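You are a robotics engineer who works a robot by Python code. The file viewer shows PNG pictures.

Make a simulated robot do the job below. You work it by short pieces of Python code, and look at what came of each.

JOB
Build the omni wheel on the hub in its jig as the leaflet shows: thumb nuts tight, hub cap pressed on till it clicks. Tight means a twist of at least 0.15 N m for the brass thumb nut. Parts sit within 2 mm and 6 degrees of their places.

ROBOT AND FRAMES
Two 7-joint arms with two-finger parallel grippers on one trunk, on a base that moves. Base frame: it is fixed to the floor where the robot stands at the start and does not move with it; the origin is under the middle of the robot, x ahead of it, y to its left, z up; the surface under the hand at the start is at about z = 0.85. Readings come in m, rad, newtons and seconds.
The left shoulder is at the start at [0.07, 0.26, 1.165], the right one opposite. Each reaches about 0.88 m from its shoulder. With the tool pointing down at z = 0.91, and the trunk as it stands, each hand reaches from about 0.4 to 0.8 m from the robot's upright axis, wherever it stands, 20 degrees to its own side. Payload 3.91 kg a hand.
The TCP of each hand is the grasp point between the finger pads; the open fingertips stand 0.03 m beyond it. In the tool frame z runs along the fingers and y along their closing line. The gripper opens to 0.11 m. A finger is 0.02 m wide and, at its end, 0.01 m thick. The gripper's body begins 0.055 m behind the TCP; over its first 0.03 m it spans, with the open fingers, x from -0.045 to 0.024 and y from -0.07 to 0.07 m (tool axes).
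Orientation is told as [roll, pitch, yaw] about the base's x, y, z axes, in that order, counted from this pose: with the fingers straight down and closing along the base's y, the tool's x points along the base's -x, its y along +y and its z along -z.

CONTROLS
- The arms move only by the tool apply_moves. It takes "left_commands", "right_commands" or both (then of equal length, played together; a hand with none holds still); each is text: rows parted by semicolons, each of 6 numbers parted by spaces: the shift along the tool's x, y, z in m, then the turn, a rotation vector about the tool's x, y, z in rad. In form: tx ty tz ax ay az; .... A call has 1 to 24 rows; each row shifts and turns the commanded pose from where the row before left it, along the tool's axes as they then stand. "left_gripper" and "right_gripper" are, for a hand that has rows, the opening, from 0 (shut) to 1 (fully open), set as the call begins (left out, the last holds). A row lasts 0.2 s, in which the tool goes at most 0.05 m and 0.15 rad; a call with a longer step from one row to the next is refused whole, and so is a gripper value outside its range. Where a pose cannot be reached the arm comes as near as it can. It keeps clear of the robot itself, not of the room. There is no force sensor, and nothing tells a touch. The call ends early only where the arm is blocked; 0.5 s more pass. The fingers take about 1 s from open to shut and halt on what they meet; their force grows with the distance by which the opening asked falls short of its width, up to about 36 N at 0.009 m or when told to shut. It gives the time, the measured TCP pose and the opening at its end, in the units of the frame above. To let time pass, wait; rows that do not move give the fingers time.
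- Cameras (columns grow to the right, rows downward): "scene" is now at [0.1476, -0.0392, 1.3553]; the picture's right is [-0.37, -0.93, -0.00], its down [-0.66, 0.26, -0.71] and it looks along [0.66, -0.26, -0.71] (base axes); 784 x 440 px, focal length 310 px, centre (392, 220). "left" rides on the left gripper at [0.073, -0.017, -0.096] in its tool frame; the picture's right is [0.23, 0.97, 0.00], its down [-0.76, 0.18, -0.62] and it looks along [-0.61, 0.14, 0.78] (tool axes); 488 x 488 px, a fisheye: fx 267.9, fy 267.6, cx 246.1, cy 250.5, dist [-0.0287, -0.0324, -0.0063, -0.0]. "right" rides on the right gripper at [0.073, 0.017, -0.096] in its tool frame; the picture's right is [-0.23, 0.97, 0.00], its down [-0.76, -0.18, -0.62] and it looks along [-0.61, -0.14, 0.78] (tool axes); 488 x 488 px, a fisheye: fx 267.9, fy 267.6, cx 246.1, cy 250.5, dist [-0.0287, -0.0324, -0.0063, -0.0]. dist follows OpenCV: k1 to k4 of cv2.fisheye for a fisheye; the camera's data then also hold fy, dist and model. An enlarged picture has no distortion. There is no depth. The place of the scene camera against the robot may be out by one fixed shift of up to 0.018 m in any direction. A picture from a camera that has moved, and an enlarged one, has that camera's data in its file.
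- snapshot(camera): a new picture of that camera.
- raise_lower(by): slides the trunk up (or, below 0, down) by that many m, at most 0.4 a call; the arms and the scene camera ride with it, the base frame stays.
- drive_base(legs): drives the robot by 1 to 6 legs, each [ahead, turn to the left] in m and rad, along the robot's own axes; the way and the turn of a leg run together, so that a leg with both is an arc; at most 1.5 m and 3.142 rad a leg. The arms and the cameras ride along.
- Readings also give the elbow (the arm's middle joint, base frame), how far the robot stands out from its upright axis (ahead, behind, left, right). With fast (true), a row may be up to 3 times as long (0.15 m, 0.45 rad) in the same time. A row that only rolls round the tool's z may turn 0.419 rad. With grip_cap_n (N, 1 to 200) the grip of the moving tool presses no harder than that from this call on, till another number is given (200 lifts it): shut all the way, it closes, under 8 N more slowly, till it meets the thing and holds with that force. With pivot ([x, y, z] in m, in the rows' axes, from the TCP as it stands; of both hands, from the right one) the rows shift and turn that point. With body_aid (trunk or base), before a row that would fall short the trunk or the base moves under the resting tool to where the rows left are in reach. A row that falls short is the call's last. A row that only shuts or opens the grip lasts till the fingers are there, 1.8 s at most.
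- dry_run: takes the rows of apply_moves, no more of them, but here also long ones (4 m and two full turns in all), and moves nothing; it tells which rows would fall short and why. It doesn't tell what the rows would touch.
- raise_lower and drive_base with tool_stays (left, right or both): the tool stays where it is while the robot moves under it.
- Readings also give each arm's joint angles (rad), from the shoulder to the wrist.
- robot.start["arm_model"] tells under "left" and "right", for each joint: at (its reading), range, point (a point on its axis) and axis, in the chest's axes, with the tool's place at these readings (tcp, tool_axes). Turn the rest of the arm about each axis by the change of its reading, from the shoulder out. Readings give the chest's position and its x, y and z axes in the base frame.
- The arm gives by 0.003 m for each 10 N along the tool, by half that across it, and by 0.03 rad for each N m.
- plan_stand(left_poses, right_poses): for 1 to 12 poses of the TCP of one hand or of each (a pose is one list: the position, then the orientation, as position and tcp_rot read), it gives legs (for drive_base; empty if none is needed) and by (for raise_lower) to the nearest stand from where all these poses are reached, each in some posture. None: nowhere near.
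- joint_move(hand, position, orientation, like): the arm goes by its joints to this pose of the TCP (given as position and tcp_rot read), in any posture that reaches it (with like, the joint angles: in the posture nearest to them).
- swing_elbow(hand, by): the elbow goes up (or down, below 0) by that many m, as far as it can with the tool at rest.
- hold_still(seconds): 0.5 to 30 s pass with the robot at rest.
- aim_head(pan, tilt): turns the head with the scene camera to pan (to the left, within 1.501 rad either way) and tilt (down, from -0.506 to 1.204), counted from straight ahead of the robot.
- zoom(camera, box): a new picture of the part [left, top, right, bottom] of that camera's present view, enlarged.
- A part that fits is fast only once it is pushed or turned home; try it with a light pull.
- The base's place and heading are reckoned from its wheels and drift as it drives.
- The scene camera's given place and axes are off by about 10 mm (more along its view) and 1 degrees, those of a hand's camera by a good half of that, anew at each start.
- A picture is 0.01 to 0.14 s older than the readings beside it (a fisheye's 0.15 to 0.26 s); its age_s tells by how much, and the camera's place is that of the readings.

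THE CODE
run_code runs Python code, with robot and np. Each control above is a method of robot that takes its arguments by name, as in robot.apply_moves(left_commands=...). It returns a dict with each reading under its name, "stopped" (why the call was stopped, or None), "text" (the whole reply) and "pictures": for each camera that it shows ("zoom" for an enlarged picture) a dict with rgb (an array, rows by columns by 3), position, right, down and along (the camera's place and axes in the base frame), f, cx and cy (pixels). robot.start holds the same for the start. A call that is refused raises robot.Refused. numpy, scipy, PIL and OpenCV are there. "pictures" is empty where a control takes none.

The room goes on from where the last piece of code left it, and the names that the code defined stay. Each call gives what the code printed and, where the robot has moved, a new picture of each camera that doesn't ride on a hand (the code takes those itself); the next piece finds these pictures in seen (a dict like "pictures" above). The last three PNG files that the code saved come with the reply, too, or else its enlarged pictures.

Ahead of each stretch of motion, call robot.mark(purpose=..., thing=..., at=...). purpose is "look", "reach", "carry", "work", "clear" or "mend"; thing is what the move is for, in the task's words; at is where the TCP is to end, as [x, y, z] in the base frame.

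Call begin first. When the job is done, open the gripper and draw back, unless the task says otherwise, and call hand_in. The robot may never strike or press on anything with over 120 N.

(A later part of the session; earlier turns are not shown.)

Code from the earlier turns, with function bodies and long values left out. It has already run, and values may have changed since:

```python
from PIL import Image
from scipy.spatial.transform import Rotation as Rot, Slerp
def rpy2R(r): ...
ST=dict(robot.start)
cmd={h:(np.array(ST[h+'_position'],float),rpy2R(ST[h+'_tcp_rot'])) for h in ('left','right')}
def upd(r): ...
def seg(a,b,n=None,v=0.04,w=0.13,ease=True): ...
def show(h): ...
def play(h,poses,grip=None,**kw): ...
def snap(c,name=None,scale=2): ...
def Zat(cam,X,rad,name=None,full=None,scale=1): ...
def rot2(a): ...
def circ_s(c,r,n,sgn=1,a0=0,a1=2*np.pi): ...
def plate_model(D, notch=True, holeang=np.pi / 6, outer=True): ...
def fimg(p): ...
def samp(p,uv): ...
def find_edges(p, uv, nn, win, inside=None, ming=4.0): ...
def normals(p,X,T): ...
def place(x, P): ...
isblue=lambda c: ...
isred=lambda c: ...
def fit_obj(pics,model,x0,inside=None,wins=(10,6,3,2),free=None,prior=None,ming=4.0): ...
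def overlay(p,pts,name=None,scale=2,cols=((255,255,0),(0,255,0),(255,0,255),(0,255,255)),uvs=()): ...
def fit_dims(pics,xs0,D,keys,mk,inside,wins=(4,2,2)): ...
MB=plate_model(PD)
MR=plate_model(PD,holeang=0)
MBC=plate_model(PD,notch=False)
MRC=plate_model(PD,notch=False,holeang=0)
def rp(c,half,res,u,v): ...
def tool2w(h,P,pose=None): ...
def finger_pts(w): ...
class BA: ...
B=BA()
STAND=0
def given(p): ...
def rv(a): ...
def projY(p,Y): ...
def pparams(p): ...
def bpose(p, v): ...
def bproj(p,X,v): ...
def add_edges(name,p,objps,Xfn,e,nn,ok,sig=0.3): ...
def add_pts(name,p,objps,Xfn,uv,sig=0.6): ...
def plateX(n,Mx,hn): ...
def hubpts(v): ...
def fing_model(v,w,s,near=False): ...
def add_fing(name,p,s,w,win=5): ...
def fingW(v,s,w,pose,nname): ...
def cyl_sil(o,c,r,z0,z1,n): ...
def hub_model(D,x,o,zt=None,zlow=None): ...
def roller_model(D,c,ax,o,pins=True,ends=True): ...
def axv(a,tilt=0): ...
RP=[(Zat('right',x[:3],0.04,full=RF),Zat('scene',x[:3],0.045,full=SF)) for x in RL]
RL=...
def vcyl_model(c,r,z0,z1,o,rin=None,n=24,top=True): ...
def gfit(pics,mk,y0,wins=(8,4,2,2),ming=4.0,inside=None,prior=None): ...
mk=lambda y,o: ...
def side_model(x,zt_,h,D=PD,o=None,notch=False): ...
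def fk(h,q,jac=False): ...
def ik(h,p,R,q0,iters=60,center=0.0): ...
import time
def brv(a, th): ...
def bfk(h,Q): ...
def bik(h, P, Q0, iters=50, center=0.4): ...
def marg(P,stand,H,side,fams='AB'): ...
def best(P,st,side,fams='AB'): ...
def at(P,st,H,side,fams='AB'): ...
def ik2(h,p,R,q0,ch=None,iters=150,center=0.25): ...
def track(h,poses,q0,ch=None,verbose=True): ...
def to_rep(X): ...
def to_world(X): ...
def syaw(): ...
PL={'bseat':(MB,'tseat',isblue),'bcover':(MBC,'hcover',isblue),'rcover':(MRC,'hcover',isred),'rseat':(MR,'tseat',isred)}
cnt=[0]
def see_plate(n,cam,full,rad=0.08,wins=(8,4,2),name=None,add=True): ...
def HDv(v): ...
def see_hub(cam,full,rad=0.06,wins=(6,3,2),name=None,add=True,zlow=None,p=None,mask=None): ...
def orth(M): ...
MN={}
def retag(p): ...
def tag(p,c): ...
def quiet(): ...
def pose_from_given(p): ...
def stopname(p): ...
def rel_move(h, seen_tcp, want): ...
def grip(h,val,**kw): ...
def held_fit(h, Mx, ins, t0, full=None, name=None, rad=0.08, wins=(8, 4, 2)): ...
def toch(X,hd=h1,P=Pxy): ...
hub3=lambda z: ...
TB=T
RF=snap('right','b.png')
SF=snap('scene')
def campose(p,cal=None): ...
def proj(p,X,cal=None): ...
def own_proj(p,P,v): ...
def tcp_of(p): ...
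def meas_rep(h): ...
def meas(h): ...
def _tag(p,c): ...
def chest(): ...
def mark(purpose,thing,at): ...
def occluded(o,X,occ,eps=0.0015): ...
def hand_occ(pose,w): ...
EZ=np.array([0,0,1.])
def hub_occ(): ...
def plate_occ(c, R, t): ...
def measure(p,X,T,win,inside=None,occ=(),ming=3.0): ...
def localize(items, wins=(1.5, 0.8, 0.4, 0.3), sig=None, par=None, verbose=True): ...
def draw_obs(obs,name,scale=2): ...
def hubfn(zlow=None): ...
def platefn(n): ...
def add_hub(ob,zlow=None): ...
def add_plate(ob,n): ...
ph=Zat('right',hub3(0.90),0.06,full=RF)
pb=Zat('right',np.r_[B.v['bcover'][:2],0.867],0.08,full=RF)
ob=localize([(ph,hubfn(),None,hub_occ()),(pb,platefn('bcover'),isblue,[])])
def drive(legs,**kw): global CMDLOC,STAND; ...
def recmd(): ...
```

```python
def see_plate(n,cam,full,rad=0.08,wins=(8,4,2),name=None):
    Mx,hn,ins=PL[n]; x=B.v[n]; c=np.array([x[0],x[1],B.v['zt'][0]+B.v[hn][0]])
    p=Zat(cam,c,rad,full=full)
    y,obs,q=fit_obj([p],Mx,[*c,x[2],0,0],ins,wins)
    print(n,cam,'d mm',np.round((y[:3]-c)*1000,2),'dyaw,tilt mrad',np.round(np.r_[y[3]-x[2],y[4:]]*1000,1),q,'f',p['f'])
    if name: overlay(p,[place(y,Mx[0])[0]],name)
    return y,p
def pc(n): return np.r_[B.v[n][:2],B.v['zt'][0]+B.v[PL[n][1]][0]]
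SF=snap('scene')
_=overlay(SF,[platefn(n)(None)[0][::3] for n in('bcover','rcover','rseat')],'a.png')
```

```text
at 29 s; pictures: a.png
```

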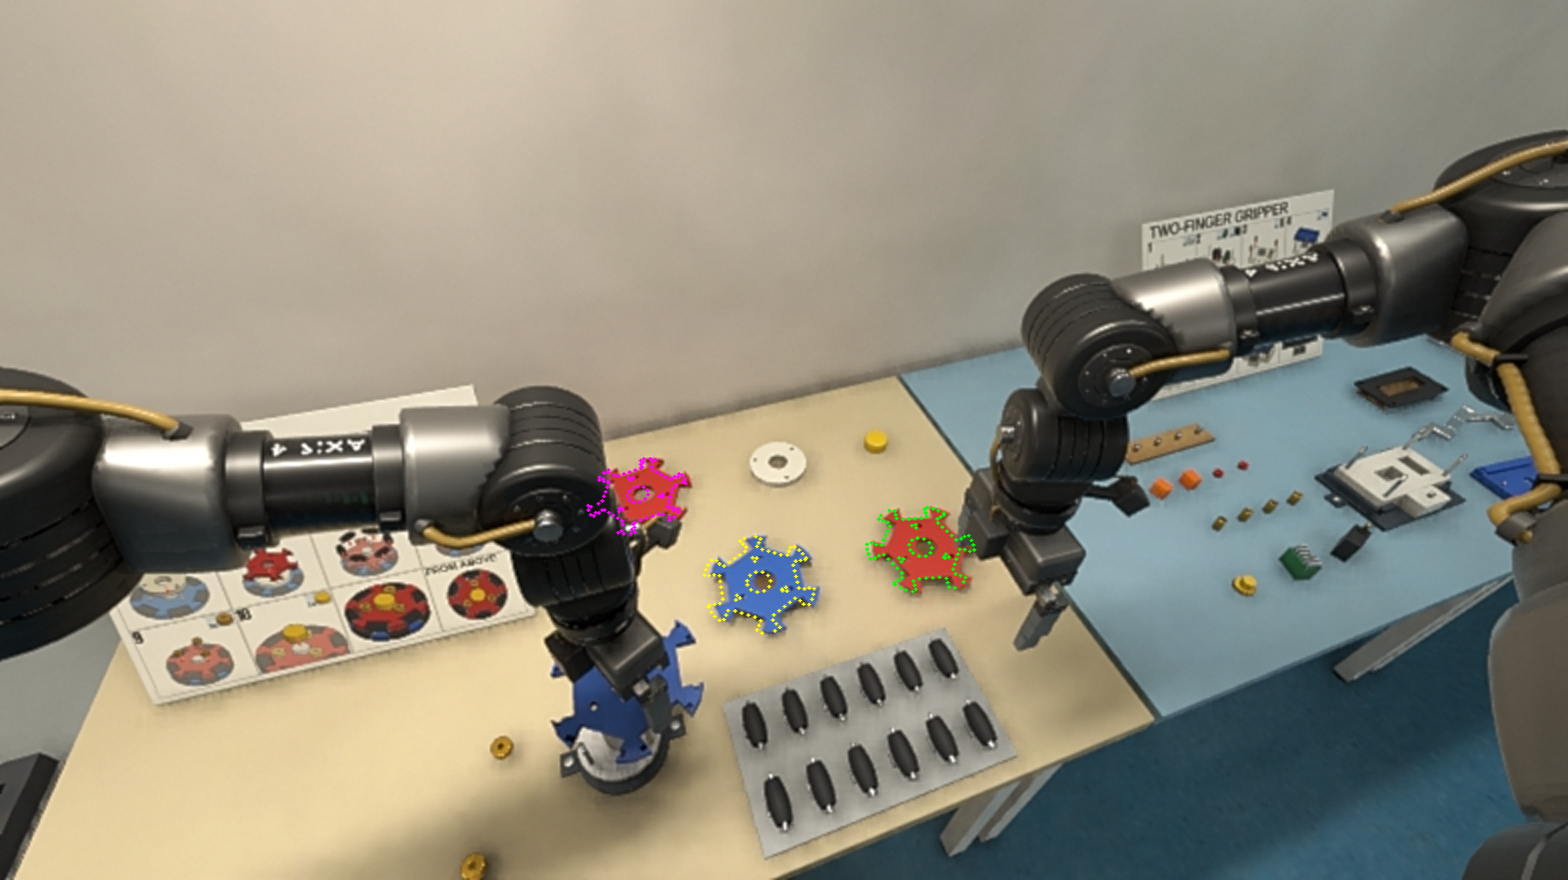

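```python
def register(names=('bcover','rcover','rseat'),wins=(8,5,3,1.5,0.8),F=None):
    F=F or snap('scene'); it=[(Zat('scene',pc(n),0.085,full=F),platefn(n),PL[n][2],[]) for n in names]
    localize(it,wins,par='stand%d'%STAND); ob=localize(it,(0.8,0.5))
    for o_,n in zip(ob,names): add_plate(o_,n)
    return ob
ob=register()
RF=snap('right','b.png'); LF=snap('left')
it=[(Zat('right',pc(n),0.08,full=RF),platefn(n),PL[n][2],[]) for n in('bcover','rcover')]
ob=localize(it,(3,1.5,0.8,0.4))
for o_,n in zip(ob,('bcover','rcover')): add_plate(o_,n)
B.solve(10); B.pr('stand1','cal_right','cal_scene','zt','hub'); recmd()
def held_pose(p,T): tp,tR=tcp_of(p); return tp+tR@T[0],tR@T[1]
ph=Zat('left',hub3(0.90),0.065,full=LF)
ob=localize([(ph,hubfn(),None,hub_occ()+plate_occ(*held_pose(LF,TB),0.01))],(3,1.5,0.8,0.4)); draw_obs(ob,'a.png')
snap('left','c.png');
```

```text
localize stand1 [0.63 4.76 4.09] sd [0.16 0.17 0.26] n [301, 275, 226] mad [0.22, 0.21, 0.35]
localize n_scene_28.7 [-0.22 -0.27  0.26  0.39 -0.09  0.17] sd [0.3  0.39 0.33 0.45 0.4  0.27] n [298, 274, 223] mad [0.21, 0.19, 0.22]
localize n_right_28.7 [ 0.95 -0.19  0.32 -1.45 -0.51 -0.76] sd [0.19 0.22 0.23 0.72 1.05 0.51] n [99, 301] mad [0.14, 0.16]
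stand1 [0.7577 4.3146 4.6304] +- [0.83 0.72 1.06]
cal_right [-7.2012  3.9574 -1.2903  9.5143 -1.0675  5.0401] +- [0.22 0.46 0.48 0.84 1.25 1.09]
cal_scene [ -6.0707 -13.4693   7.6569   6.6518   3.5405   2.4013] +- [0.56 0.61 0.63 0.53 0.75 0.73]
zt [850.5376] +- [0.62]
hub [ 514.487  -281.9971 -266.241 ] +- [0.38 0.35 1.06]
localize n_left_28.7 [0. 0. 0. 0. 0. 0.] sd [0.7 0.7 0.7 1.5 1.5 4. ] n [0] mad [None]
at 29 s; pictures: b.png, a.png, c.png
```

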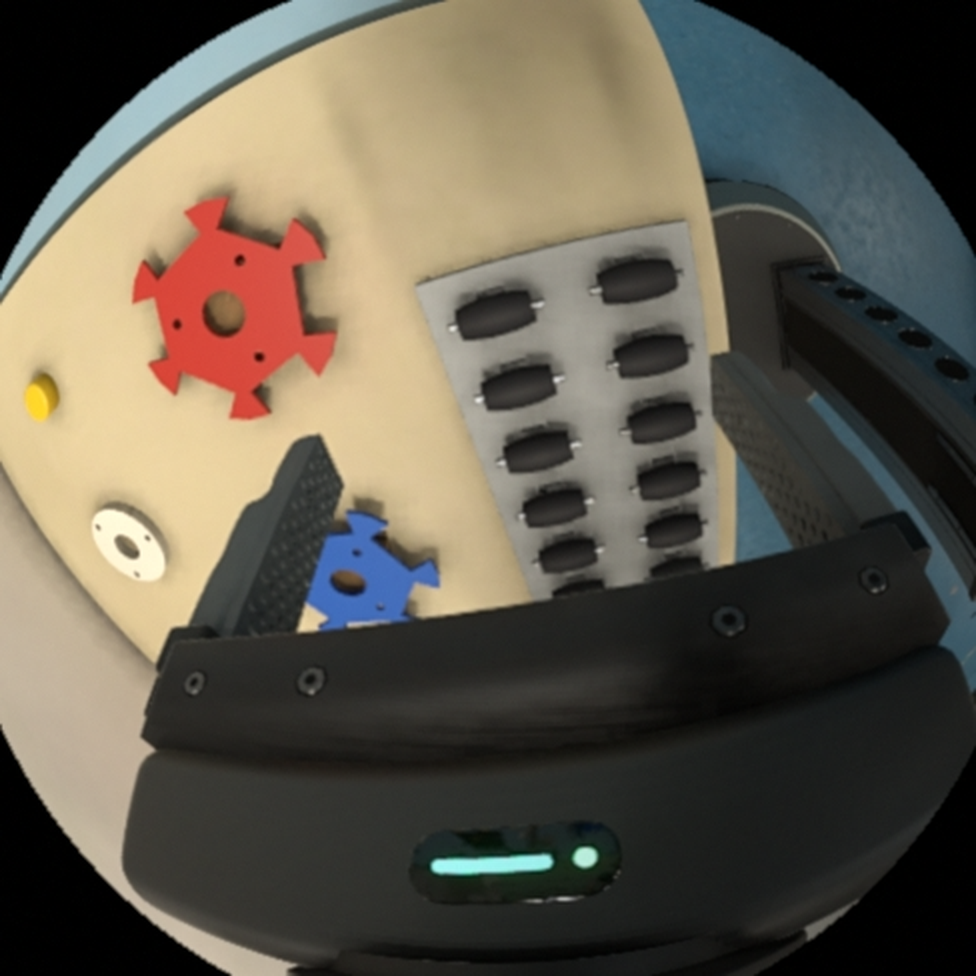

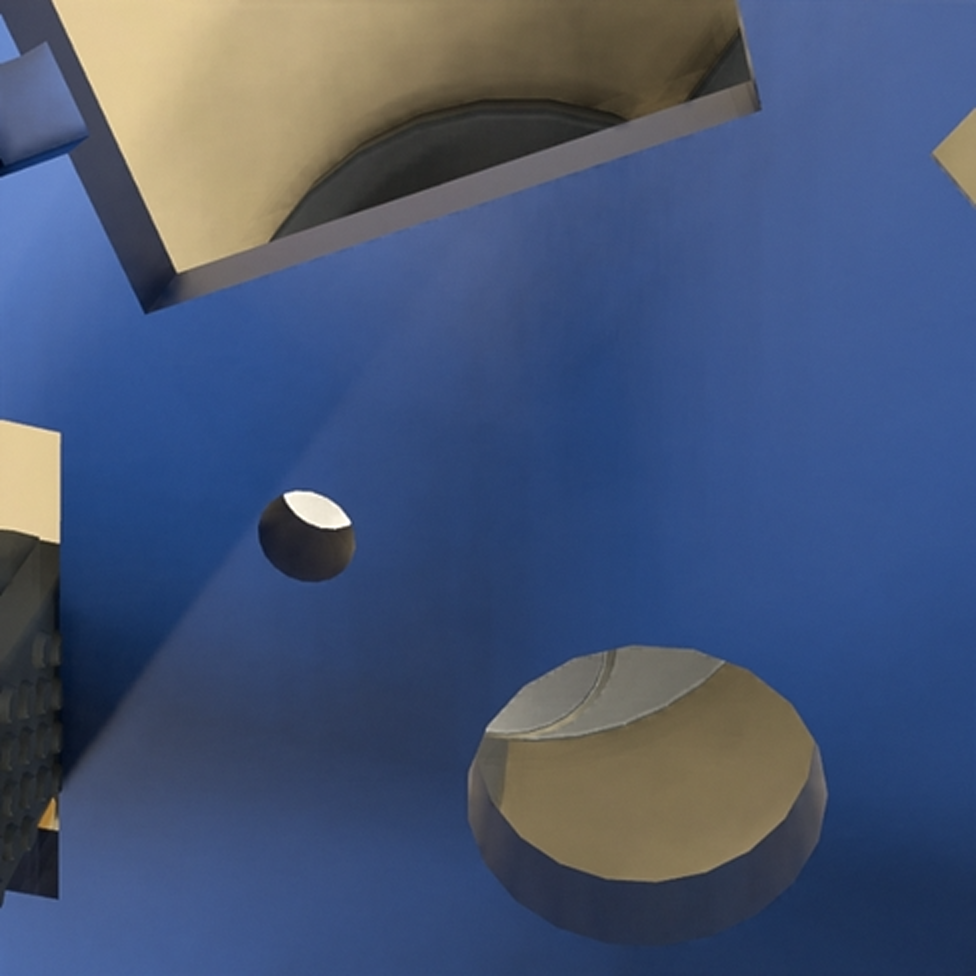

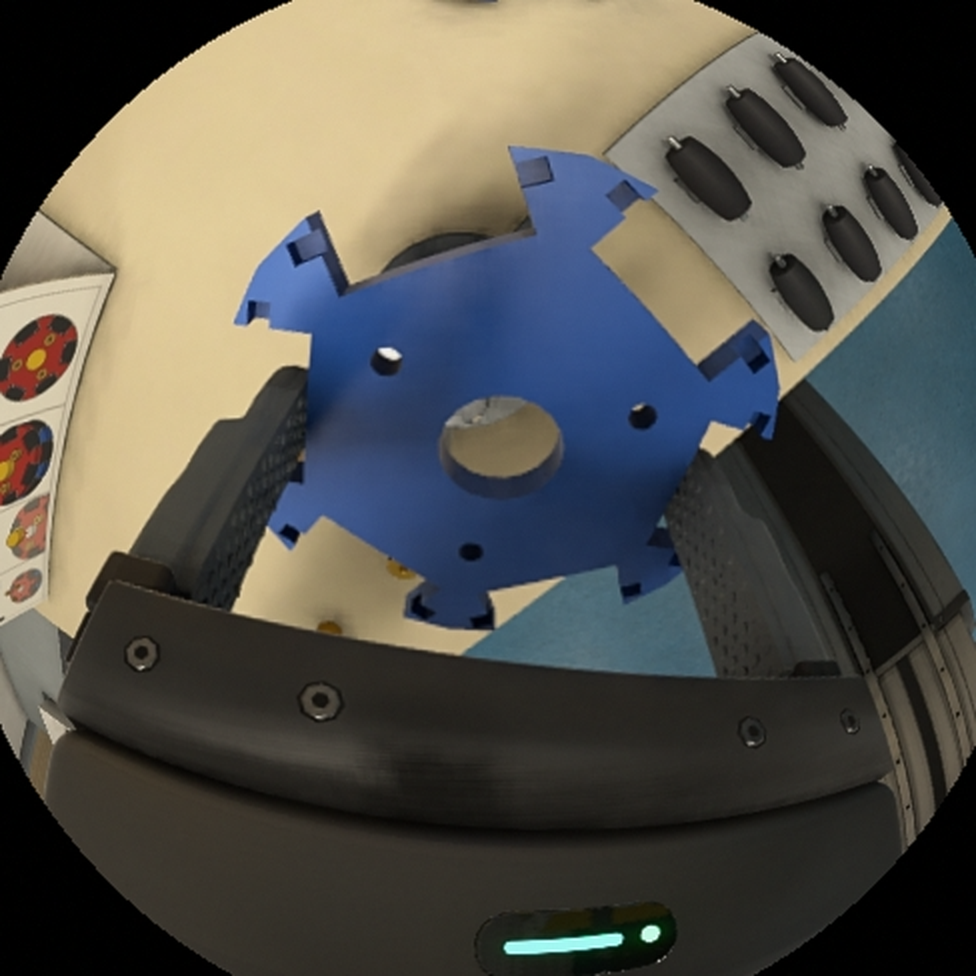

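```python
RD=dict(r0=0.01195,re=0.00895,Lh=0.021,rp=0.00245,Lp=0.027)
B.add('hroll',[0.016],0.002)
for i in range(12): B.add(f'r{i}',[RL[i,0],RL[i,1],RL[i,3]],[0.01,0.01,0.05])
def rc(i,v=None): v=v or B.v; return np.r_[v[f'r{i}'][:2],v['zt'][0]+v['hroll'][0]]
def rollfn(i): return lambda o: roller_model(RD,rc(i),axv(B.v[f'r{i}'][2]),o)
def roll_occ(c,ax): return [('cyl',np.array(c),np.array(ax),0.0105,0.0205)]
INTRAY=list(range(12))
def tray_occ(i): return sum([roll_occ(rc(j),axv(B.v[f'r{j}'][2])) for j in INTRAY if j!=i],[])
def add_roll(ob,i):
    p,X,e,nn,ok,k=ob; o=campose(p)[0]; cnt[0]+=1
    if ok.sum()>15: add_edges(f'r{i}_{p["cam"]}_{cnt[0]}',p,[f'r{i}','zt','hroll'],lambda v:roller_model(RD,rc(i,v),axv(v[f'r{i}'][2]),o)[0],e,nn,ok,sig=0.8)
def obs_only(p,fn,ins,occ,w):
    o,Rc=campose(p); X,T=fn(o); k=p['f']/np.median((X-o)@Rc[:,2])/1000
    e,nn,ok=measure(p,X,T,max(1.5,w*k),ins,list(occ)+(hand_occ(tcp_of(p),p['w']) if p['cam']!='scene' else [])); return (p,X,e,nn,ok,k)
def inview(F,X,m=25):
    o,Rc=campose(F); Y=(X-o)@Rc; uv=proj(F,X)[0]; H,W=F['rgb'].shape[:2]
    if F['cam']!='scene' and (np.hypot(uv[0]-246,uv[1]-250)>235 or occluded(o,np.atleast_2d(X),hand_occ(tcp_of(F),F['w']))[0]): return False
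    return Y[2]>0.03 and m<uv[0]<W-m and m<uv[1]<H-m
RS=[Zat('scene',rc(i),0.04,full=SF) for i in range(12)]
RR={i:Zat('right',rc(i),0.036,full=RF) for i in range(12) if inview(RF,rc(i))}
for p in [q for pp in RP for q in pp]: p.setdefault('stand',0)
for w in(2.0,0.7):
    for k in [k for k in B.blocks if k[0]=='r' and k[1].isdigit()]: B.blocks.pop(k)
    for i in range(12):
        for p in list(RP[i])+[RS[i]]+([RR[i]] if i in RR else []): add_roll(obs_only(p,rollfn(i),None,tray_occ(i),w),i)
    t0=time.time(); B.solve(4); print(time.time()-t0)
print({k:round(v[1],2) for k,v in B.st.items() if k[1].isdigit()})
B.pr('stand1','cal_right','cal_scene','zt','hub','hroll','fing'); print(np.array([B.v[f'r{i}'] for i in range(12)])); recmd()
def roll_items(F,occ=(),nmax=4,skip=()):
    o=campose(F)[0]; L=[i for i in INTRAY if i not in skip and inview(F,rc(i)) and not occluded(o,rc(i)[None],occ)[0]]
    L=sorted(L,key=lambda i:np.linalg.norm(rc(i)-o))[:nmax]
    return [(Zat(F['cam'],rc(i),0.036,full=F),rollfn(i),None,list(occ)+tray_occ(i)) for i in L]
po=plate_occ(*held_pose(LF,TB),0.01)
ob=localize(roll_items(LF,po),(2,1,0.5,0.4)); draw_obs(ob,'a.png',1)
print('plate by left',held_pose(LF,TB)[0],Rot.from_matrix(held_pose(LF,TB)[1]).as_euler('ZYX'))
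c,Rp=held_pose(LF,TB); ps=Zat('scene',c,0.085,full=SF)
y,obs,q=fit_obj([ps],MB,[*c,np.arctan2(Rp[1,0],Rp[0,0]),0,0],isblue,(6,3,2)); print('plate by scene',y,q); _=overlay(ps,[place(y,MB[0])[0][obs[0][3]]],'b.png')
```

```text
4.725944519042969
4.434497117996216
{'r0_right_71': np.float64(0.32), 'r0_scene_72': np.float64(0.31), 'r0_scene_73': np.float64(0.39), 'r0_right_74': np.float64(0.77), 'r1_right_75': np.float64(0.31), 'r1_scene_76': np.float64(0.38), 'r1_scene_77': np.float64(0.34), 'r1_right_78': np.float64(0.44), 'r2_right_79': np.float64(0.45), 'r2_scene_80': np.float64(0.22), 'r2_scene_81': np.float64(0.37), 'r2_right_82': np.float64(0.49), 'r3_right_83': np.float64(0.25), 'r3_scene_84': np.float64(0.22), 'r3_scene_85': np.float64(0.26), 'r3_right_86': np.float64(0.28), 'r4_right_87': np.float64(0.24), 'r4_scene_88': np.float64(0.35), 'r4_scene_89': np.float64(0.26), 'r4_right_90': np.float64(1.35), 'r5_right_91': np.float64(0.47), 'r5_scene_92': np.float64(0.41), 'r5_scene_93': np.float64(0.28), 'r6_right_94': np.float64(0.32), 'r6_scene_95': np.float64(0.3), 'r6_scene_96': np.float64(0.41), 'r6_right_97': np.float64(0.53), 'r7_right_98': np.float64(0.37), 'r7_scene_99': np.float64(0.41), 'r7_scene_100': np.float64(0.31), 'r7_right_101': np.float64(0.23), 'r8_right_102': np.float64(0.71), 'r8_scene_103': np.float64(0.48), 'r8_scene_104': np.float64(0.33), 'r8_right_105': np.float64(0.23), 'r9_right_106': np.float64(0.3), 'r9_scene_107': np.float64(0.33), 'r9_scene_108': np.float64(0.41), 'r9_right_109': np.float64(0.75), 'r10_right_110': np.float64(0.56), 'r10_scene_111': np.float64(0.32), 'r10_scene_112': np.float64(0.19), 'r10_right_113': np.float64(1.18), 'r11_right_114': np.float64(0.52), 'r11_scene_115': np.float64(0.28), 'r11_scene_116': np.float64(0.44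)}
stand1 [0.8233 4.0758 4.2519] +- [0.79 0.67 1.01]
cal_right [-7.1975  3.9367 -1.4422  9.4425 -1.1895  4.743 ] +- [0.2  0.45 0.47 0.75 1.12 1.05]
cal_scene [ -6.3126 -13.5916   7.1979   6.5959   3.7588   2.2513] +- [0.51 0.57 0.56 0.47 0.69 0.67]
zt [850.3703] +- [0.6]
hub [ 514.4667 -282.1485 -266.407 ] +- [0.35 0.31 1.02]
hroll [17.2627] +- [0.18]
fing [29.9955 10.1129 -0.0234  1.2285] +- [0.5  0.42 0.28 0.11]
[[ 0.3066 -0.6156 -0.2657]
 [ 0.3189 -0.5701 -0.2658]
 [ 0.3313 -0.5248 -0.2669]
 [ 0.3437 -0.4794 -0.2666]
 [ 0.356  -0.434  -0.2658]
 [ 0.3684 -0.3886 -0.2658]
 [ 0.3839 -0.6366 -0.2661]
 [ 0.3962 -0.5912 -0.2663]
 [ 0.4086 -0.5458 -0.2662]
 [ 0.4209 -0.5004 -0.2646]
 [ 0.4333 -0.4551 -0.2658]
 [ 0.4457 -0.4097 -0.2652]]
localize n_left_28.7 [ 0.68 -0.35 -0.03  0.1  -0.03  1.15] sd [0.19 0.18 0.26 1.14 1.11 0.46] n [45, 46, 45, 42] mad [0.24, 0.22, 0.22, 0.27]
plate by left [ 0.5068 -0.3084  0.9987] [ 1.2338  0.0028 -0.0037]
plate by scene [ 0.5063 -0.3095  0.9988  1.2328 -0.0018 -0.004 ] {'n': 95, 'mad': 0.15619581827641746}
at 29 s; pictures: a.png, b.png
```

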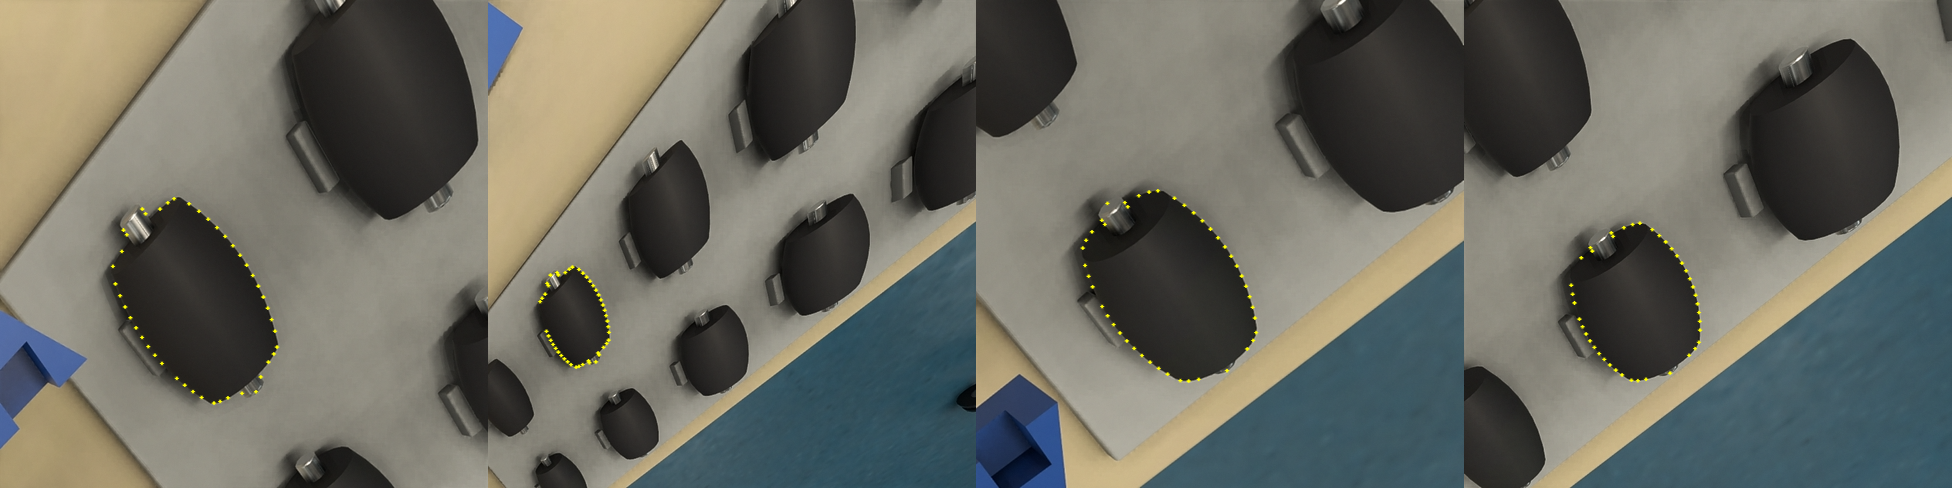

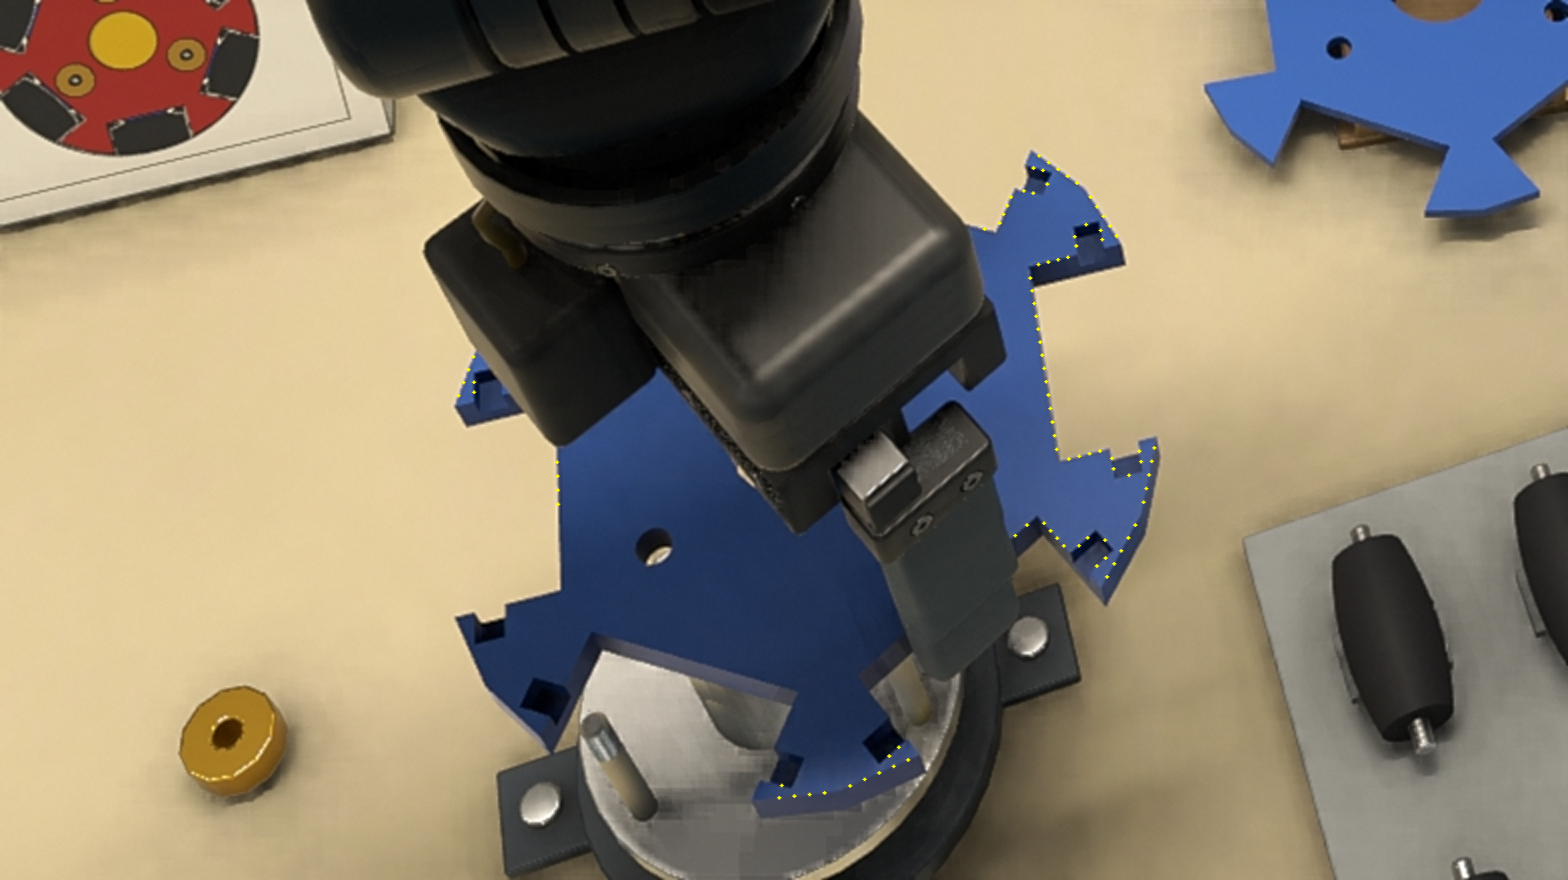

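```python
isblue=lambda c: c[2]>1.4*c[0]+8 and c[2]>60
isred=lambda c: c[0]>1.8*c[1] and c[0]>80
PL={'bseat':(MB,'tseat',isblue),'bcover':(MBC,'hcover',isblue),'rcover':(MRC,'hcover',isred),'rseat':(MR,'tseat',isred)}
def tcp_for(T,c,Rp):
    R=Rp@T[1].T; return c-R@T[0],R
def zrel(z): return B.v['zt'][0]+z
HZ=HDv(B.v); print({k:round(v*1000,2) for k,v in HZ.items()})
ha=B.v['hub'][2]; Rwant=rot2(ha+np.pi/2)
want=tcp_for(TB,hub3(zrel(HZ['zs']+0.003+0.010)),Rwant)
g=rel_move('left',tcp_of(LF),want)
mid=(g[0]+[0,0,0.02],g[1])
r=play('left',seg(cmd['left'],mid,n=3)+seg(mid,g,n=2))
def plate_occ(c,R,t,hole=True):
    L=[]; cc=c-R[:,2]*t/2
    for k in range(12):
        Rk=R@rot2(k*np.pi/6); r0=0.0148; r1=0.0502 if k%2==0 else 0.0745
        L.append(('box',cc+Rk@[(r0+r1)/2,0,0],Rk,[(r1-r0)/2,0.023 if k%2==0 else 0.008,t/2+0.0003]))
        if k%2: L.append(('box',cc+Rk@[0.065,0,0],Rk,[0.009,0.016,t/2+0.0003]))
    return L
def check_plate(h,T,Mx,ins,t,zlow=None,name='a.png',extra=(),nroll=4,wins=(1.5,0.8,0.5,0.3)):
    F=snap(h); T,y,p=held_fit(h,Mx,ins,T,full=F)
    po=plate_occ(*held_pose(F,T),t); ph=Zat(h,hub3(zrel(0.077)),0.025,full=F)
    ob=localize([(ph,hubfn(zlow),None,hub_occ()+po)]+list(extra)+roll_items(F,po,nroll),wins)
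    c,Rp=held_pose(F,T); e=Rot.from_matrix(Rp).as_rotvec(); yaw=np.arctan2(Rp[1,0],Rp[0,0])
    print('plate - hub mm',np.round((c-hub3(zrel(0)))*1000,2),'yaw-hub deg %.2f'%np.degrees(yaw-B.v['hub'][2]),'normal',Rp[:,2])
    if name: draw_obs(ob[:2],name)
    return F,T
def held_fit(h,Mx,ins,T0,full=None,name=None,rad=0.08,wins=(6,3,2)):
    F=full or snap(h); tp,tR=tcp_of(F); c=tp+tR@T0[0]; Rp=tR@T0[1]; p=Zat(h,c,rad,full=F)
    yaw=np.arctan2(Rp[1,0],Rp[0,0]); tilt=Rot.from_matrix(Rp@rot2(-yaw)).as_rotvec()
    y,obs,q=fit_obj([p],Mx,[*c,yaw,tilt[0],tilt[1]],ins,wins)
    Rp=place(y,np.zeros((1,3)))[1]; T=((y[:3]-tp)@tR,tR.T@Rp)
    print('held: in tool mm',np.round(T[0]*1000,2),'normal',np.round(T[1][:,2],4),'turn vs before mrad',np.round(Rot.from_matrix(T[1]@T0[1].T).as_rotvec()*1000,1),q)
    if name: overlay(p,[place(y,Mx[0])[0]],name)
    return T,y,p
LF,TB=check_plate('left',TB,MB,isblue,0.01)
SF=snap('scene'); c,Rp=held_pose(LF,TB); ps=Zat('scene',c,0.085,full=SF)
ob=localize([(Zat('scene',pc('bcover'),0.085,full=SF),platefn('bcover'),isblue,[])]+roll_items(SF,(),3))
y,obs,q=fit_obj([ps],MB,[*c,np.arctan2(Rp[1,0],Rp[0,0]),0,0],isblue,(4,3,2)); print('plate by scene',(y[:3]-hub3(zrel(0)))*1000,np.degrees(y[3]-ha),y[4:],q); _=overlay(ps,[place(y,MB[0])[0][obs[0][3]]],'b.png')
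```

```text
{'zf': np.float64(29.49), 'rf': np.float64(43.61), 'zb': np.float64(78.02), 'rbt': np.float64(13.39), 'rb': np.float64(14.95), 'zs': np.float64(81.9), 'rs': np.float64(2.93), 'rst': np.float64(1.95)}
left t=30.2 pos [ 0.515  -0.2799  0.9646] rpy [ 0.    -0.008  1.827] err mm [ 1.8123  0.0244 -2.039 ] rot err [ 0.0013 -0.005   0.0027] w 0.0985 q [1.464, 0.037, -1.957, 1.585, -1.189, -0.11, -1.117]
held: in tool mm [ 1.1  -0.05 20.4 ] normal [-0.0089 -0.0002 -1.    ] turn vs before mrad [0.  0.6 0.1] {'n': 281, 'mad': 0.15953034703170618}
localize n_left_30.2 [-0.83 -0.81 -0.56  1.13  0.49 -1.59] sd [0.06 0.13 0.14 0.93 0.82 0.66] n [18, 14, 8] mad [0.33, 0.96, 1.33]
plate - hub mm [ 0.02  0.53 93.26] yaw-hub deg 89.86 normal [ 0.0004 -0.0002  1.    ]
localize n_scene_30.2 [-0.5  -0.19  0.08 -0.11 -0.06 -0.69] sd [0.35 0.43 0.33 0.63 0.52 0.18] n [296, 48, 48, 48] mad [0.16, 0.24, 0.86, 0.38]
plate by scene [ 0.6393 -0.534  94.1925] 89.92093118005437 [-0.0006  0.0015] {'n': 174, 'mad': 0.23820241378686166}
at 30 s; pictures: scene, a.png, b.png
```

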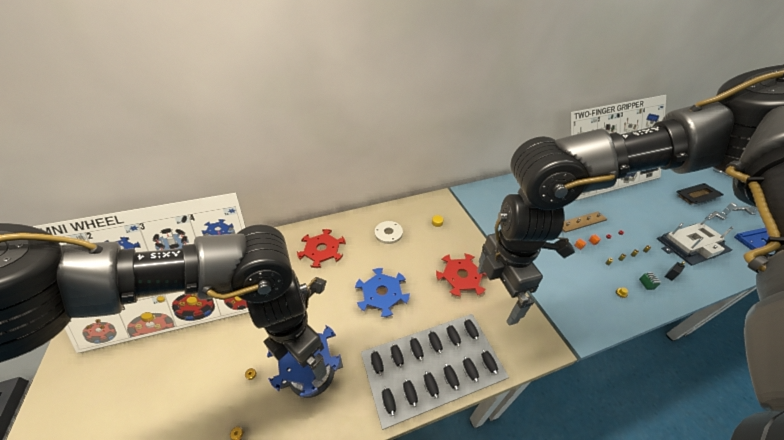

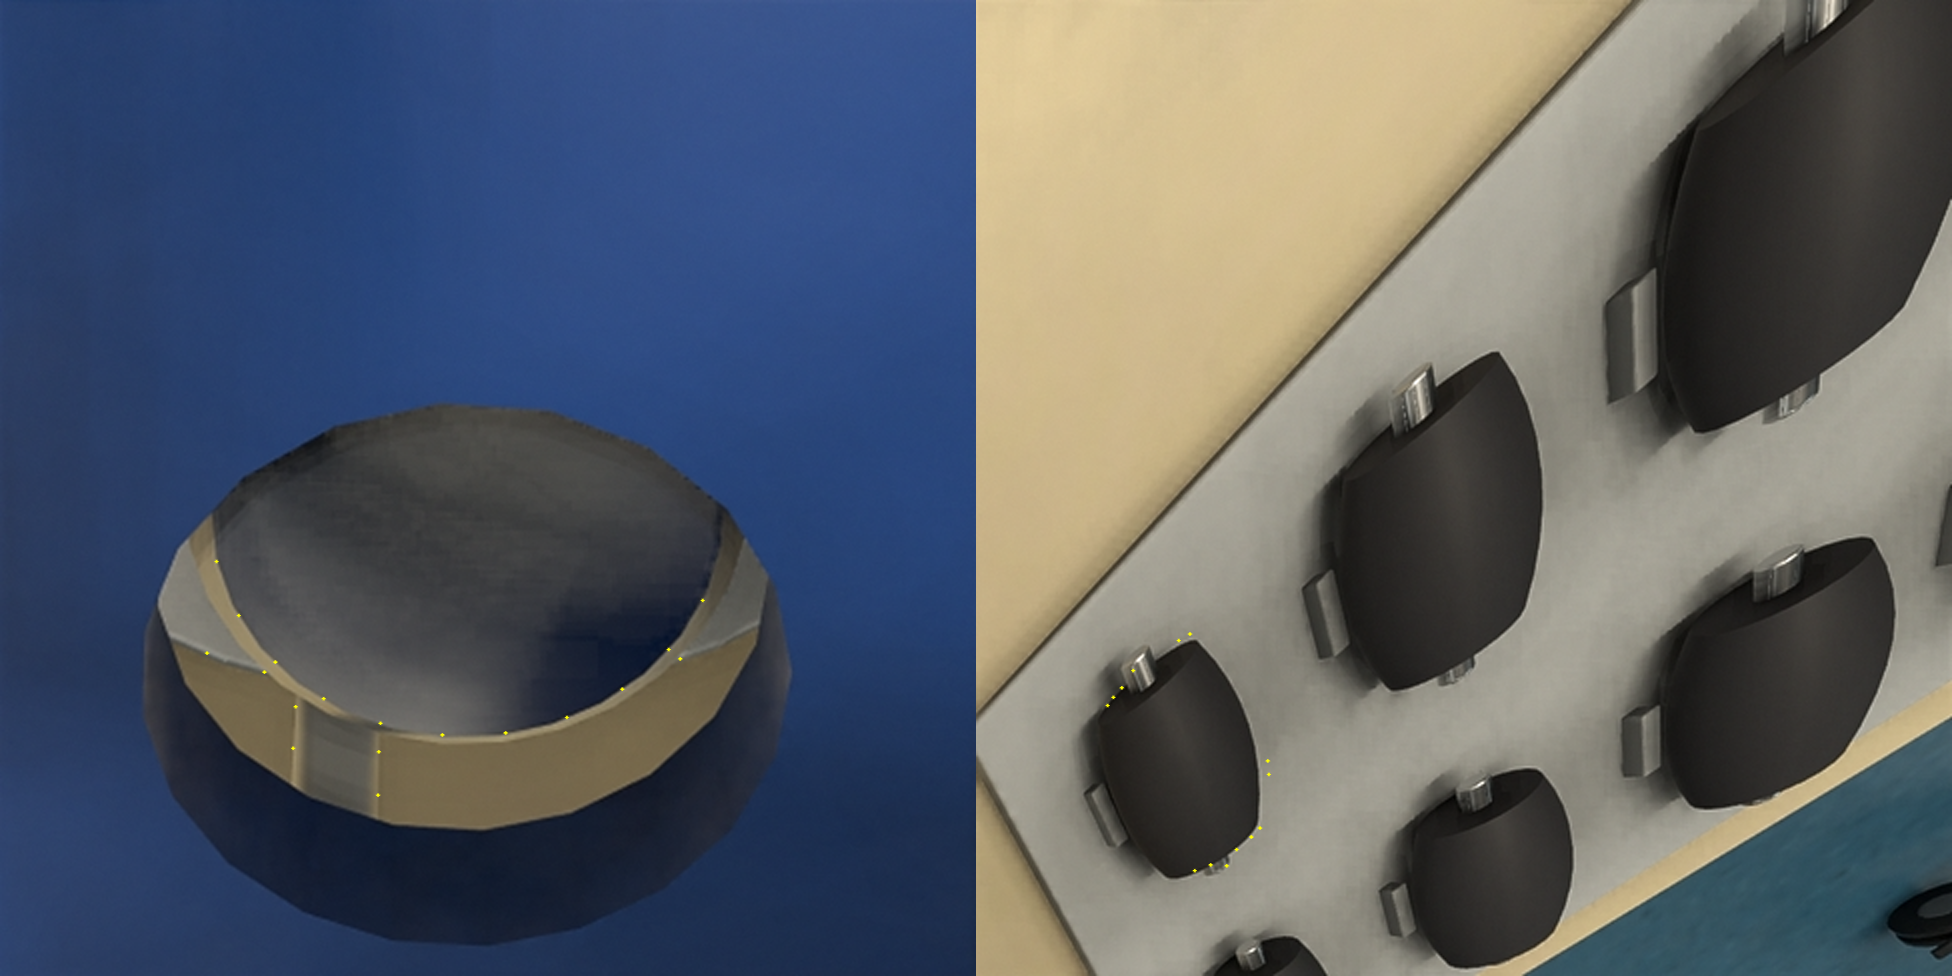

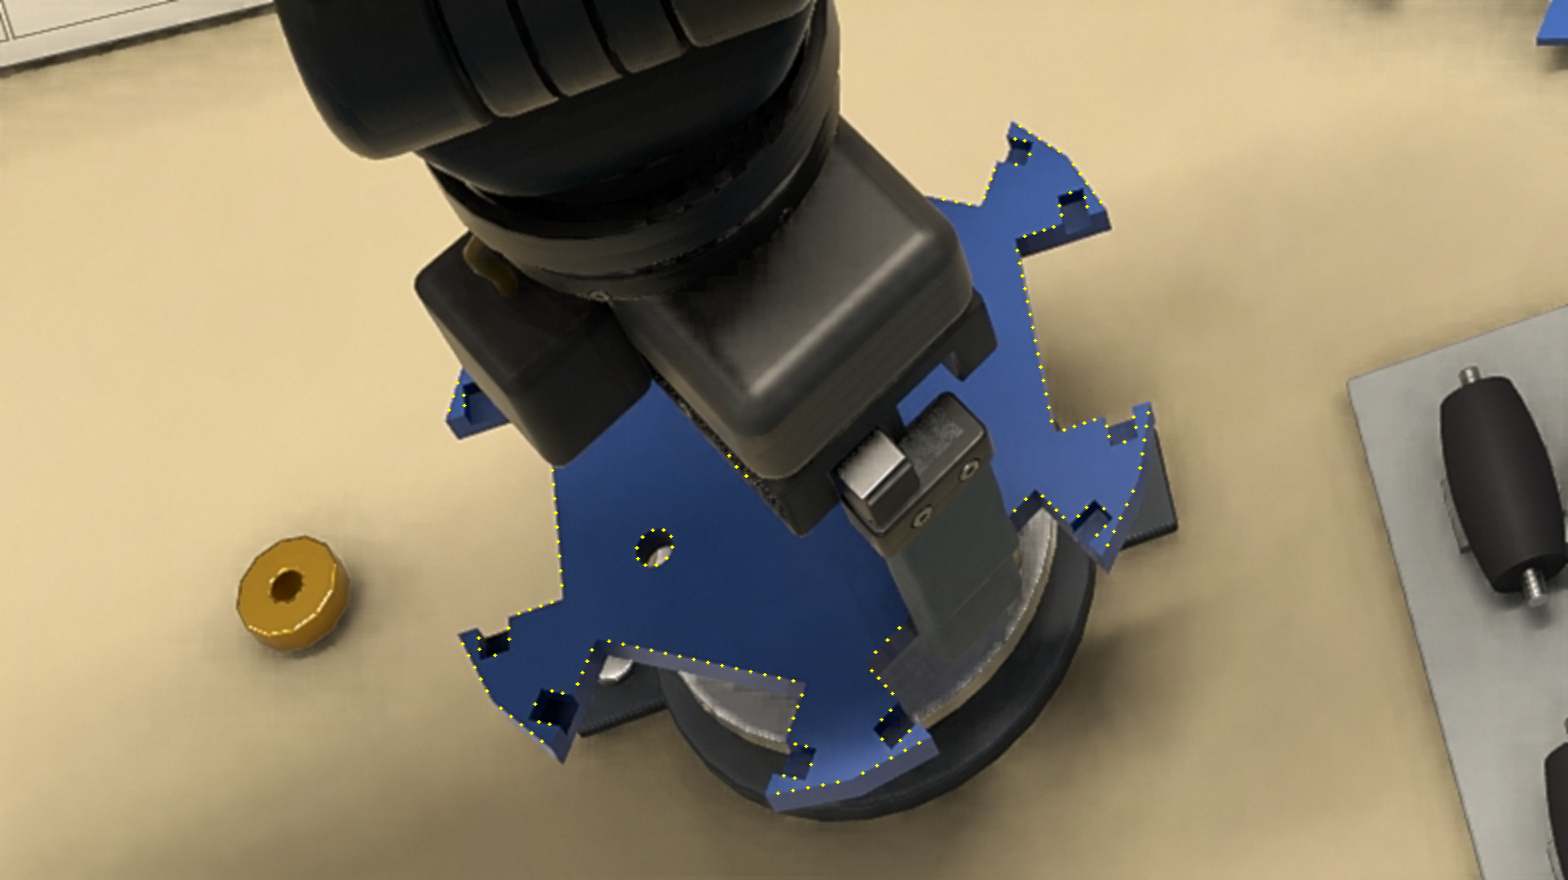

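```python
def kscale(p,X):
    o,Rc=campose(p); c=np.median(X,axis=0); d=c-o; d/=np.linalg.norm(d); a=np.cross(d,Rc[:,0]); a/=np.linalg.norm(a); b=np.cross(d,a)
    uv=proj(p,np.array([c,c+1e-3*a,c+1e-3*b])); return np.linalg.svd(uv[1:]-uv[0])[1][0]
def localize(items,wins=(2.0,1.2,0.6,0.35),sig=None,par=None,verbose=True,reset=False):
    p0=items[0][0]; pparams(p0); par=par or p0['nn']; sg=B.pri[par][1] if sig is None else np.array(sig); m=B.pri[par][0]
    if reset: B.v[par]=m.copy()
    for w in wins:
        obs=[]
        for p,fn,ins,occ in items:
            o=campose(p)[0]; X,T=fn(o); oc=list(occ)+(hand_occ(tcp_of(p),p['w']) if p['cam']!='scene' else [])
            k=kscale(p,X); e,nn,ok=measure(p,X,T,max(1.5,w*k),ins,oc); obs.append((p,X,e,nn,ok,k))
        def res(y):
            v=dict(B.v); v[par]=y
            return np.concatenate([((bproj(p,X[ok],v)-e[ok])*nn[ok]).sum(1)/max(0.4,w*k/4) for p,X,e,nn,ok,k in obs])
        y=B.v[par].copy()
        for it in range(8):
            r=res(y); J=np.array([(res(y+1e-6*d)-r)/1e-6 for d in np.eye(len(y))]).T; wt=1/(1+r*r)/max(1,len(r)/60)
            H=J.T@(J*wt[:,None])+np.diag(1/sg**2); y=y-np.linalg.solve(H,J.T@(wt*r)+(y-m)/sg**2)
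        B.v[par]=y
    mads=[round(float(1.48*np.median(np.abs(((bproj(p,X[ok],B.v)-e[ok])*nn[ok]).sum(1)))/k),2) if ok.any() else None for p,X,e,nn,ok,k in obs]
    if verbose: print('localize',par,np.round(y*1000,2),'sd',np.round(np.sqrt(np.diag(np.linalg.inv(H)))*1000,2),'n',[int(o_[4].sum()) for o_ in obs],'mad mm',mads)
    return obs
B.v[LF['nn']][:]=0
LF,TB=check_plate('left',TB,MB,isblue,0.01,wins=(2.5,1.5,0.8,0.4))
```

```text
held: in tool mm [ 1.08 -0.06 20.4 ] normal [-0.0089 -0.0004 -1.    ] turn vs before mrad [-0.2  0.  -0.1] {'n': 283, 'mad': 0.15346319709986092}
localize n_left_30.2 [-0.27 -1.6   0.81 -1.35  2.37 -0.19] sd [0.08 0.15 0.15 1.21 0.56 0.43] n [18, 47, 43] mad mm [0.04, 0.06, 0.05]
plate - hub mm [ 0.55 -0.28 94.63] yaw-hub deg 89.95 normal [0.0025 0.0024 1.    ]
at 30 s; pictures: a.png
```

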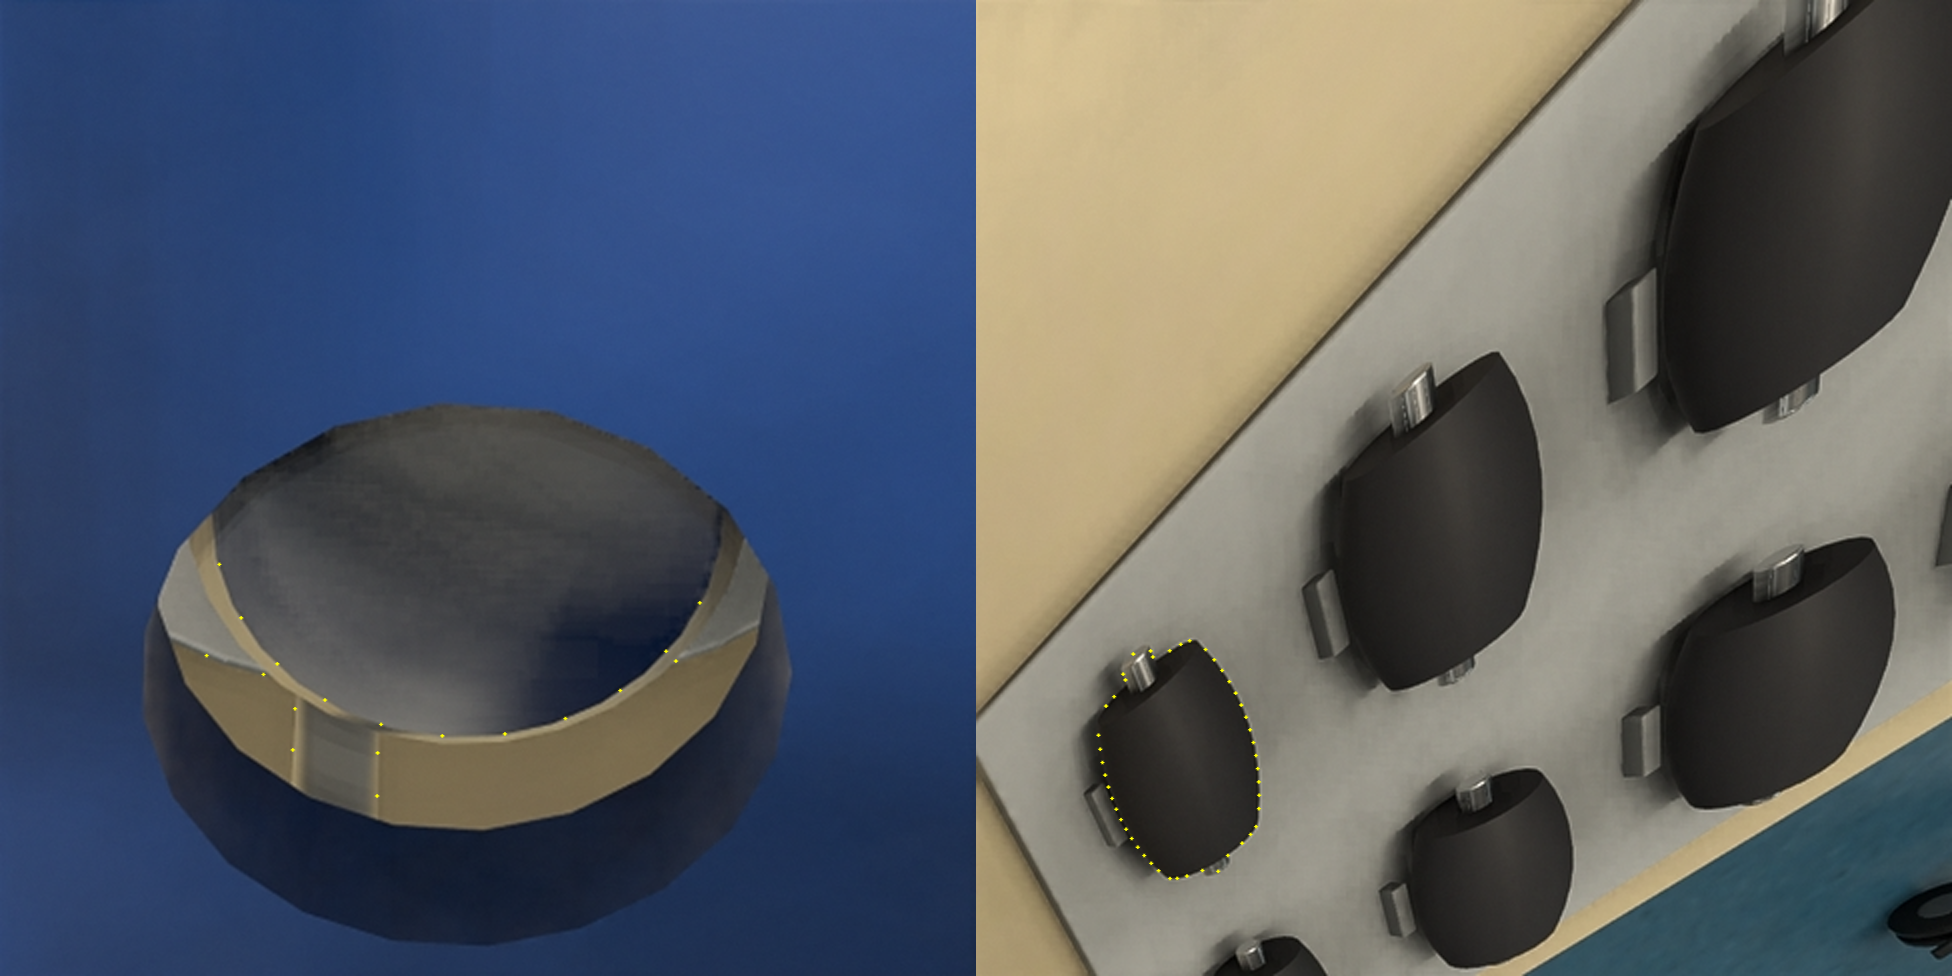

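```python
want=tcp_for(TB,hub3(zrel(0.085)),Rwant); g=rel_move('left',tcp_of(LF),want)
g=(g[0]+[0,0.0001,0],g[1]); c,C=cmd['left']
w1=(np.r_[g[0][:2],c[2]-0.001],g[1])
r=play('left',[w1]+seg(w1,g,n=3,ease=False))
LF,TB2=check_plate('left',TB,MB,isblue,0.01)
```

```text
left t=31.3 pos [ 0.5145 -0.2792  0.9559] rpy [ 0.    -0.008  1.824] err mm [ 1.9087  0.3881 -1.1058] rot err [-0.0011 -0.0025 -0.0012] w 0.0985 q [1.447, 0.033, -1.967, 1.569, -1.176, -0.12, -1.127]
held: in tool mm [ 1.07 -0.05 20.4 ] normal [-0.0089 -0.0003 -1.    ] turn vs before mrad [ 0.1 -0.   0. ] {'n': 282, 'mad': 0.14858373706024272}
localize n_left_31.3 [ 0.16  0.25  0.01 -0.22 -0.56 -3.68] sd [0.08 0.16 0.18 1.31 0.98 0.77] n [6, 11, 6] mad mm [0.02, 0.15, 0.16]
plate - hub mm [ 0.52  2.29 85.13] yaw-hub deg 89.58 normal [-0.0005  0.0012  1.    ]
at 31 s; pictures: scene, a.png
```

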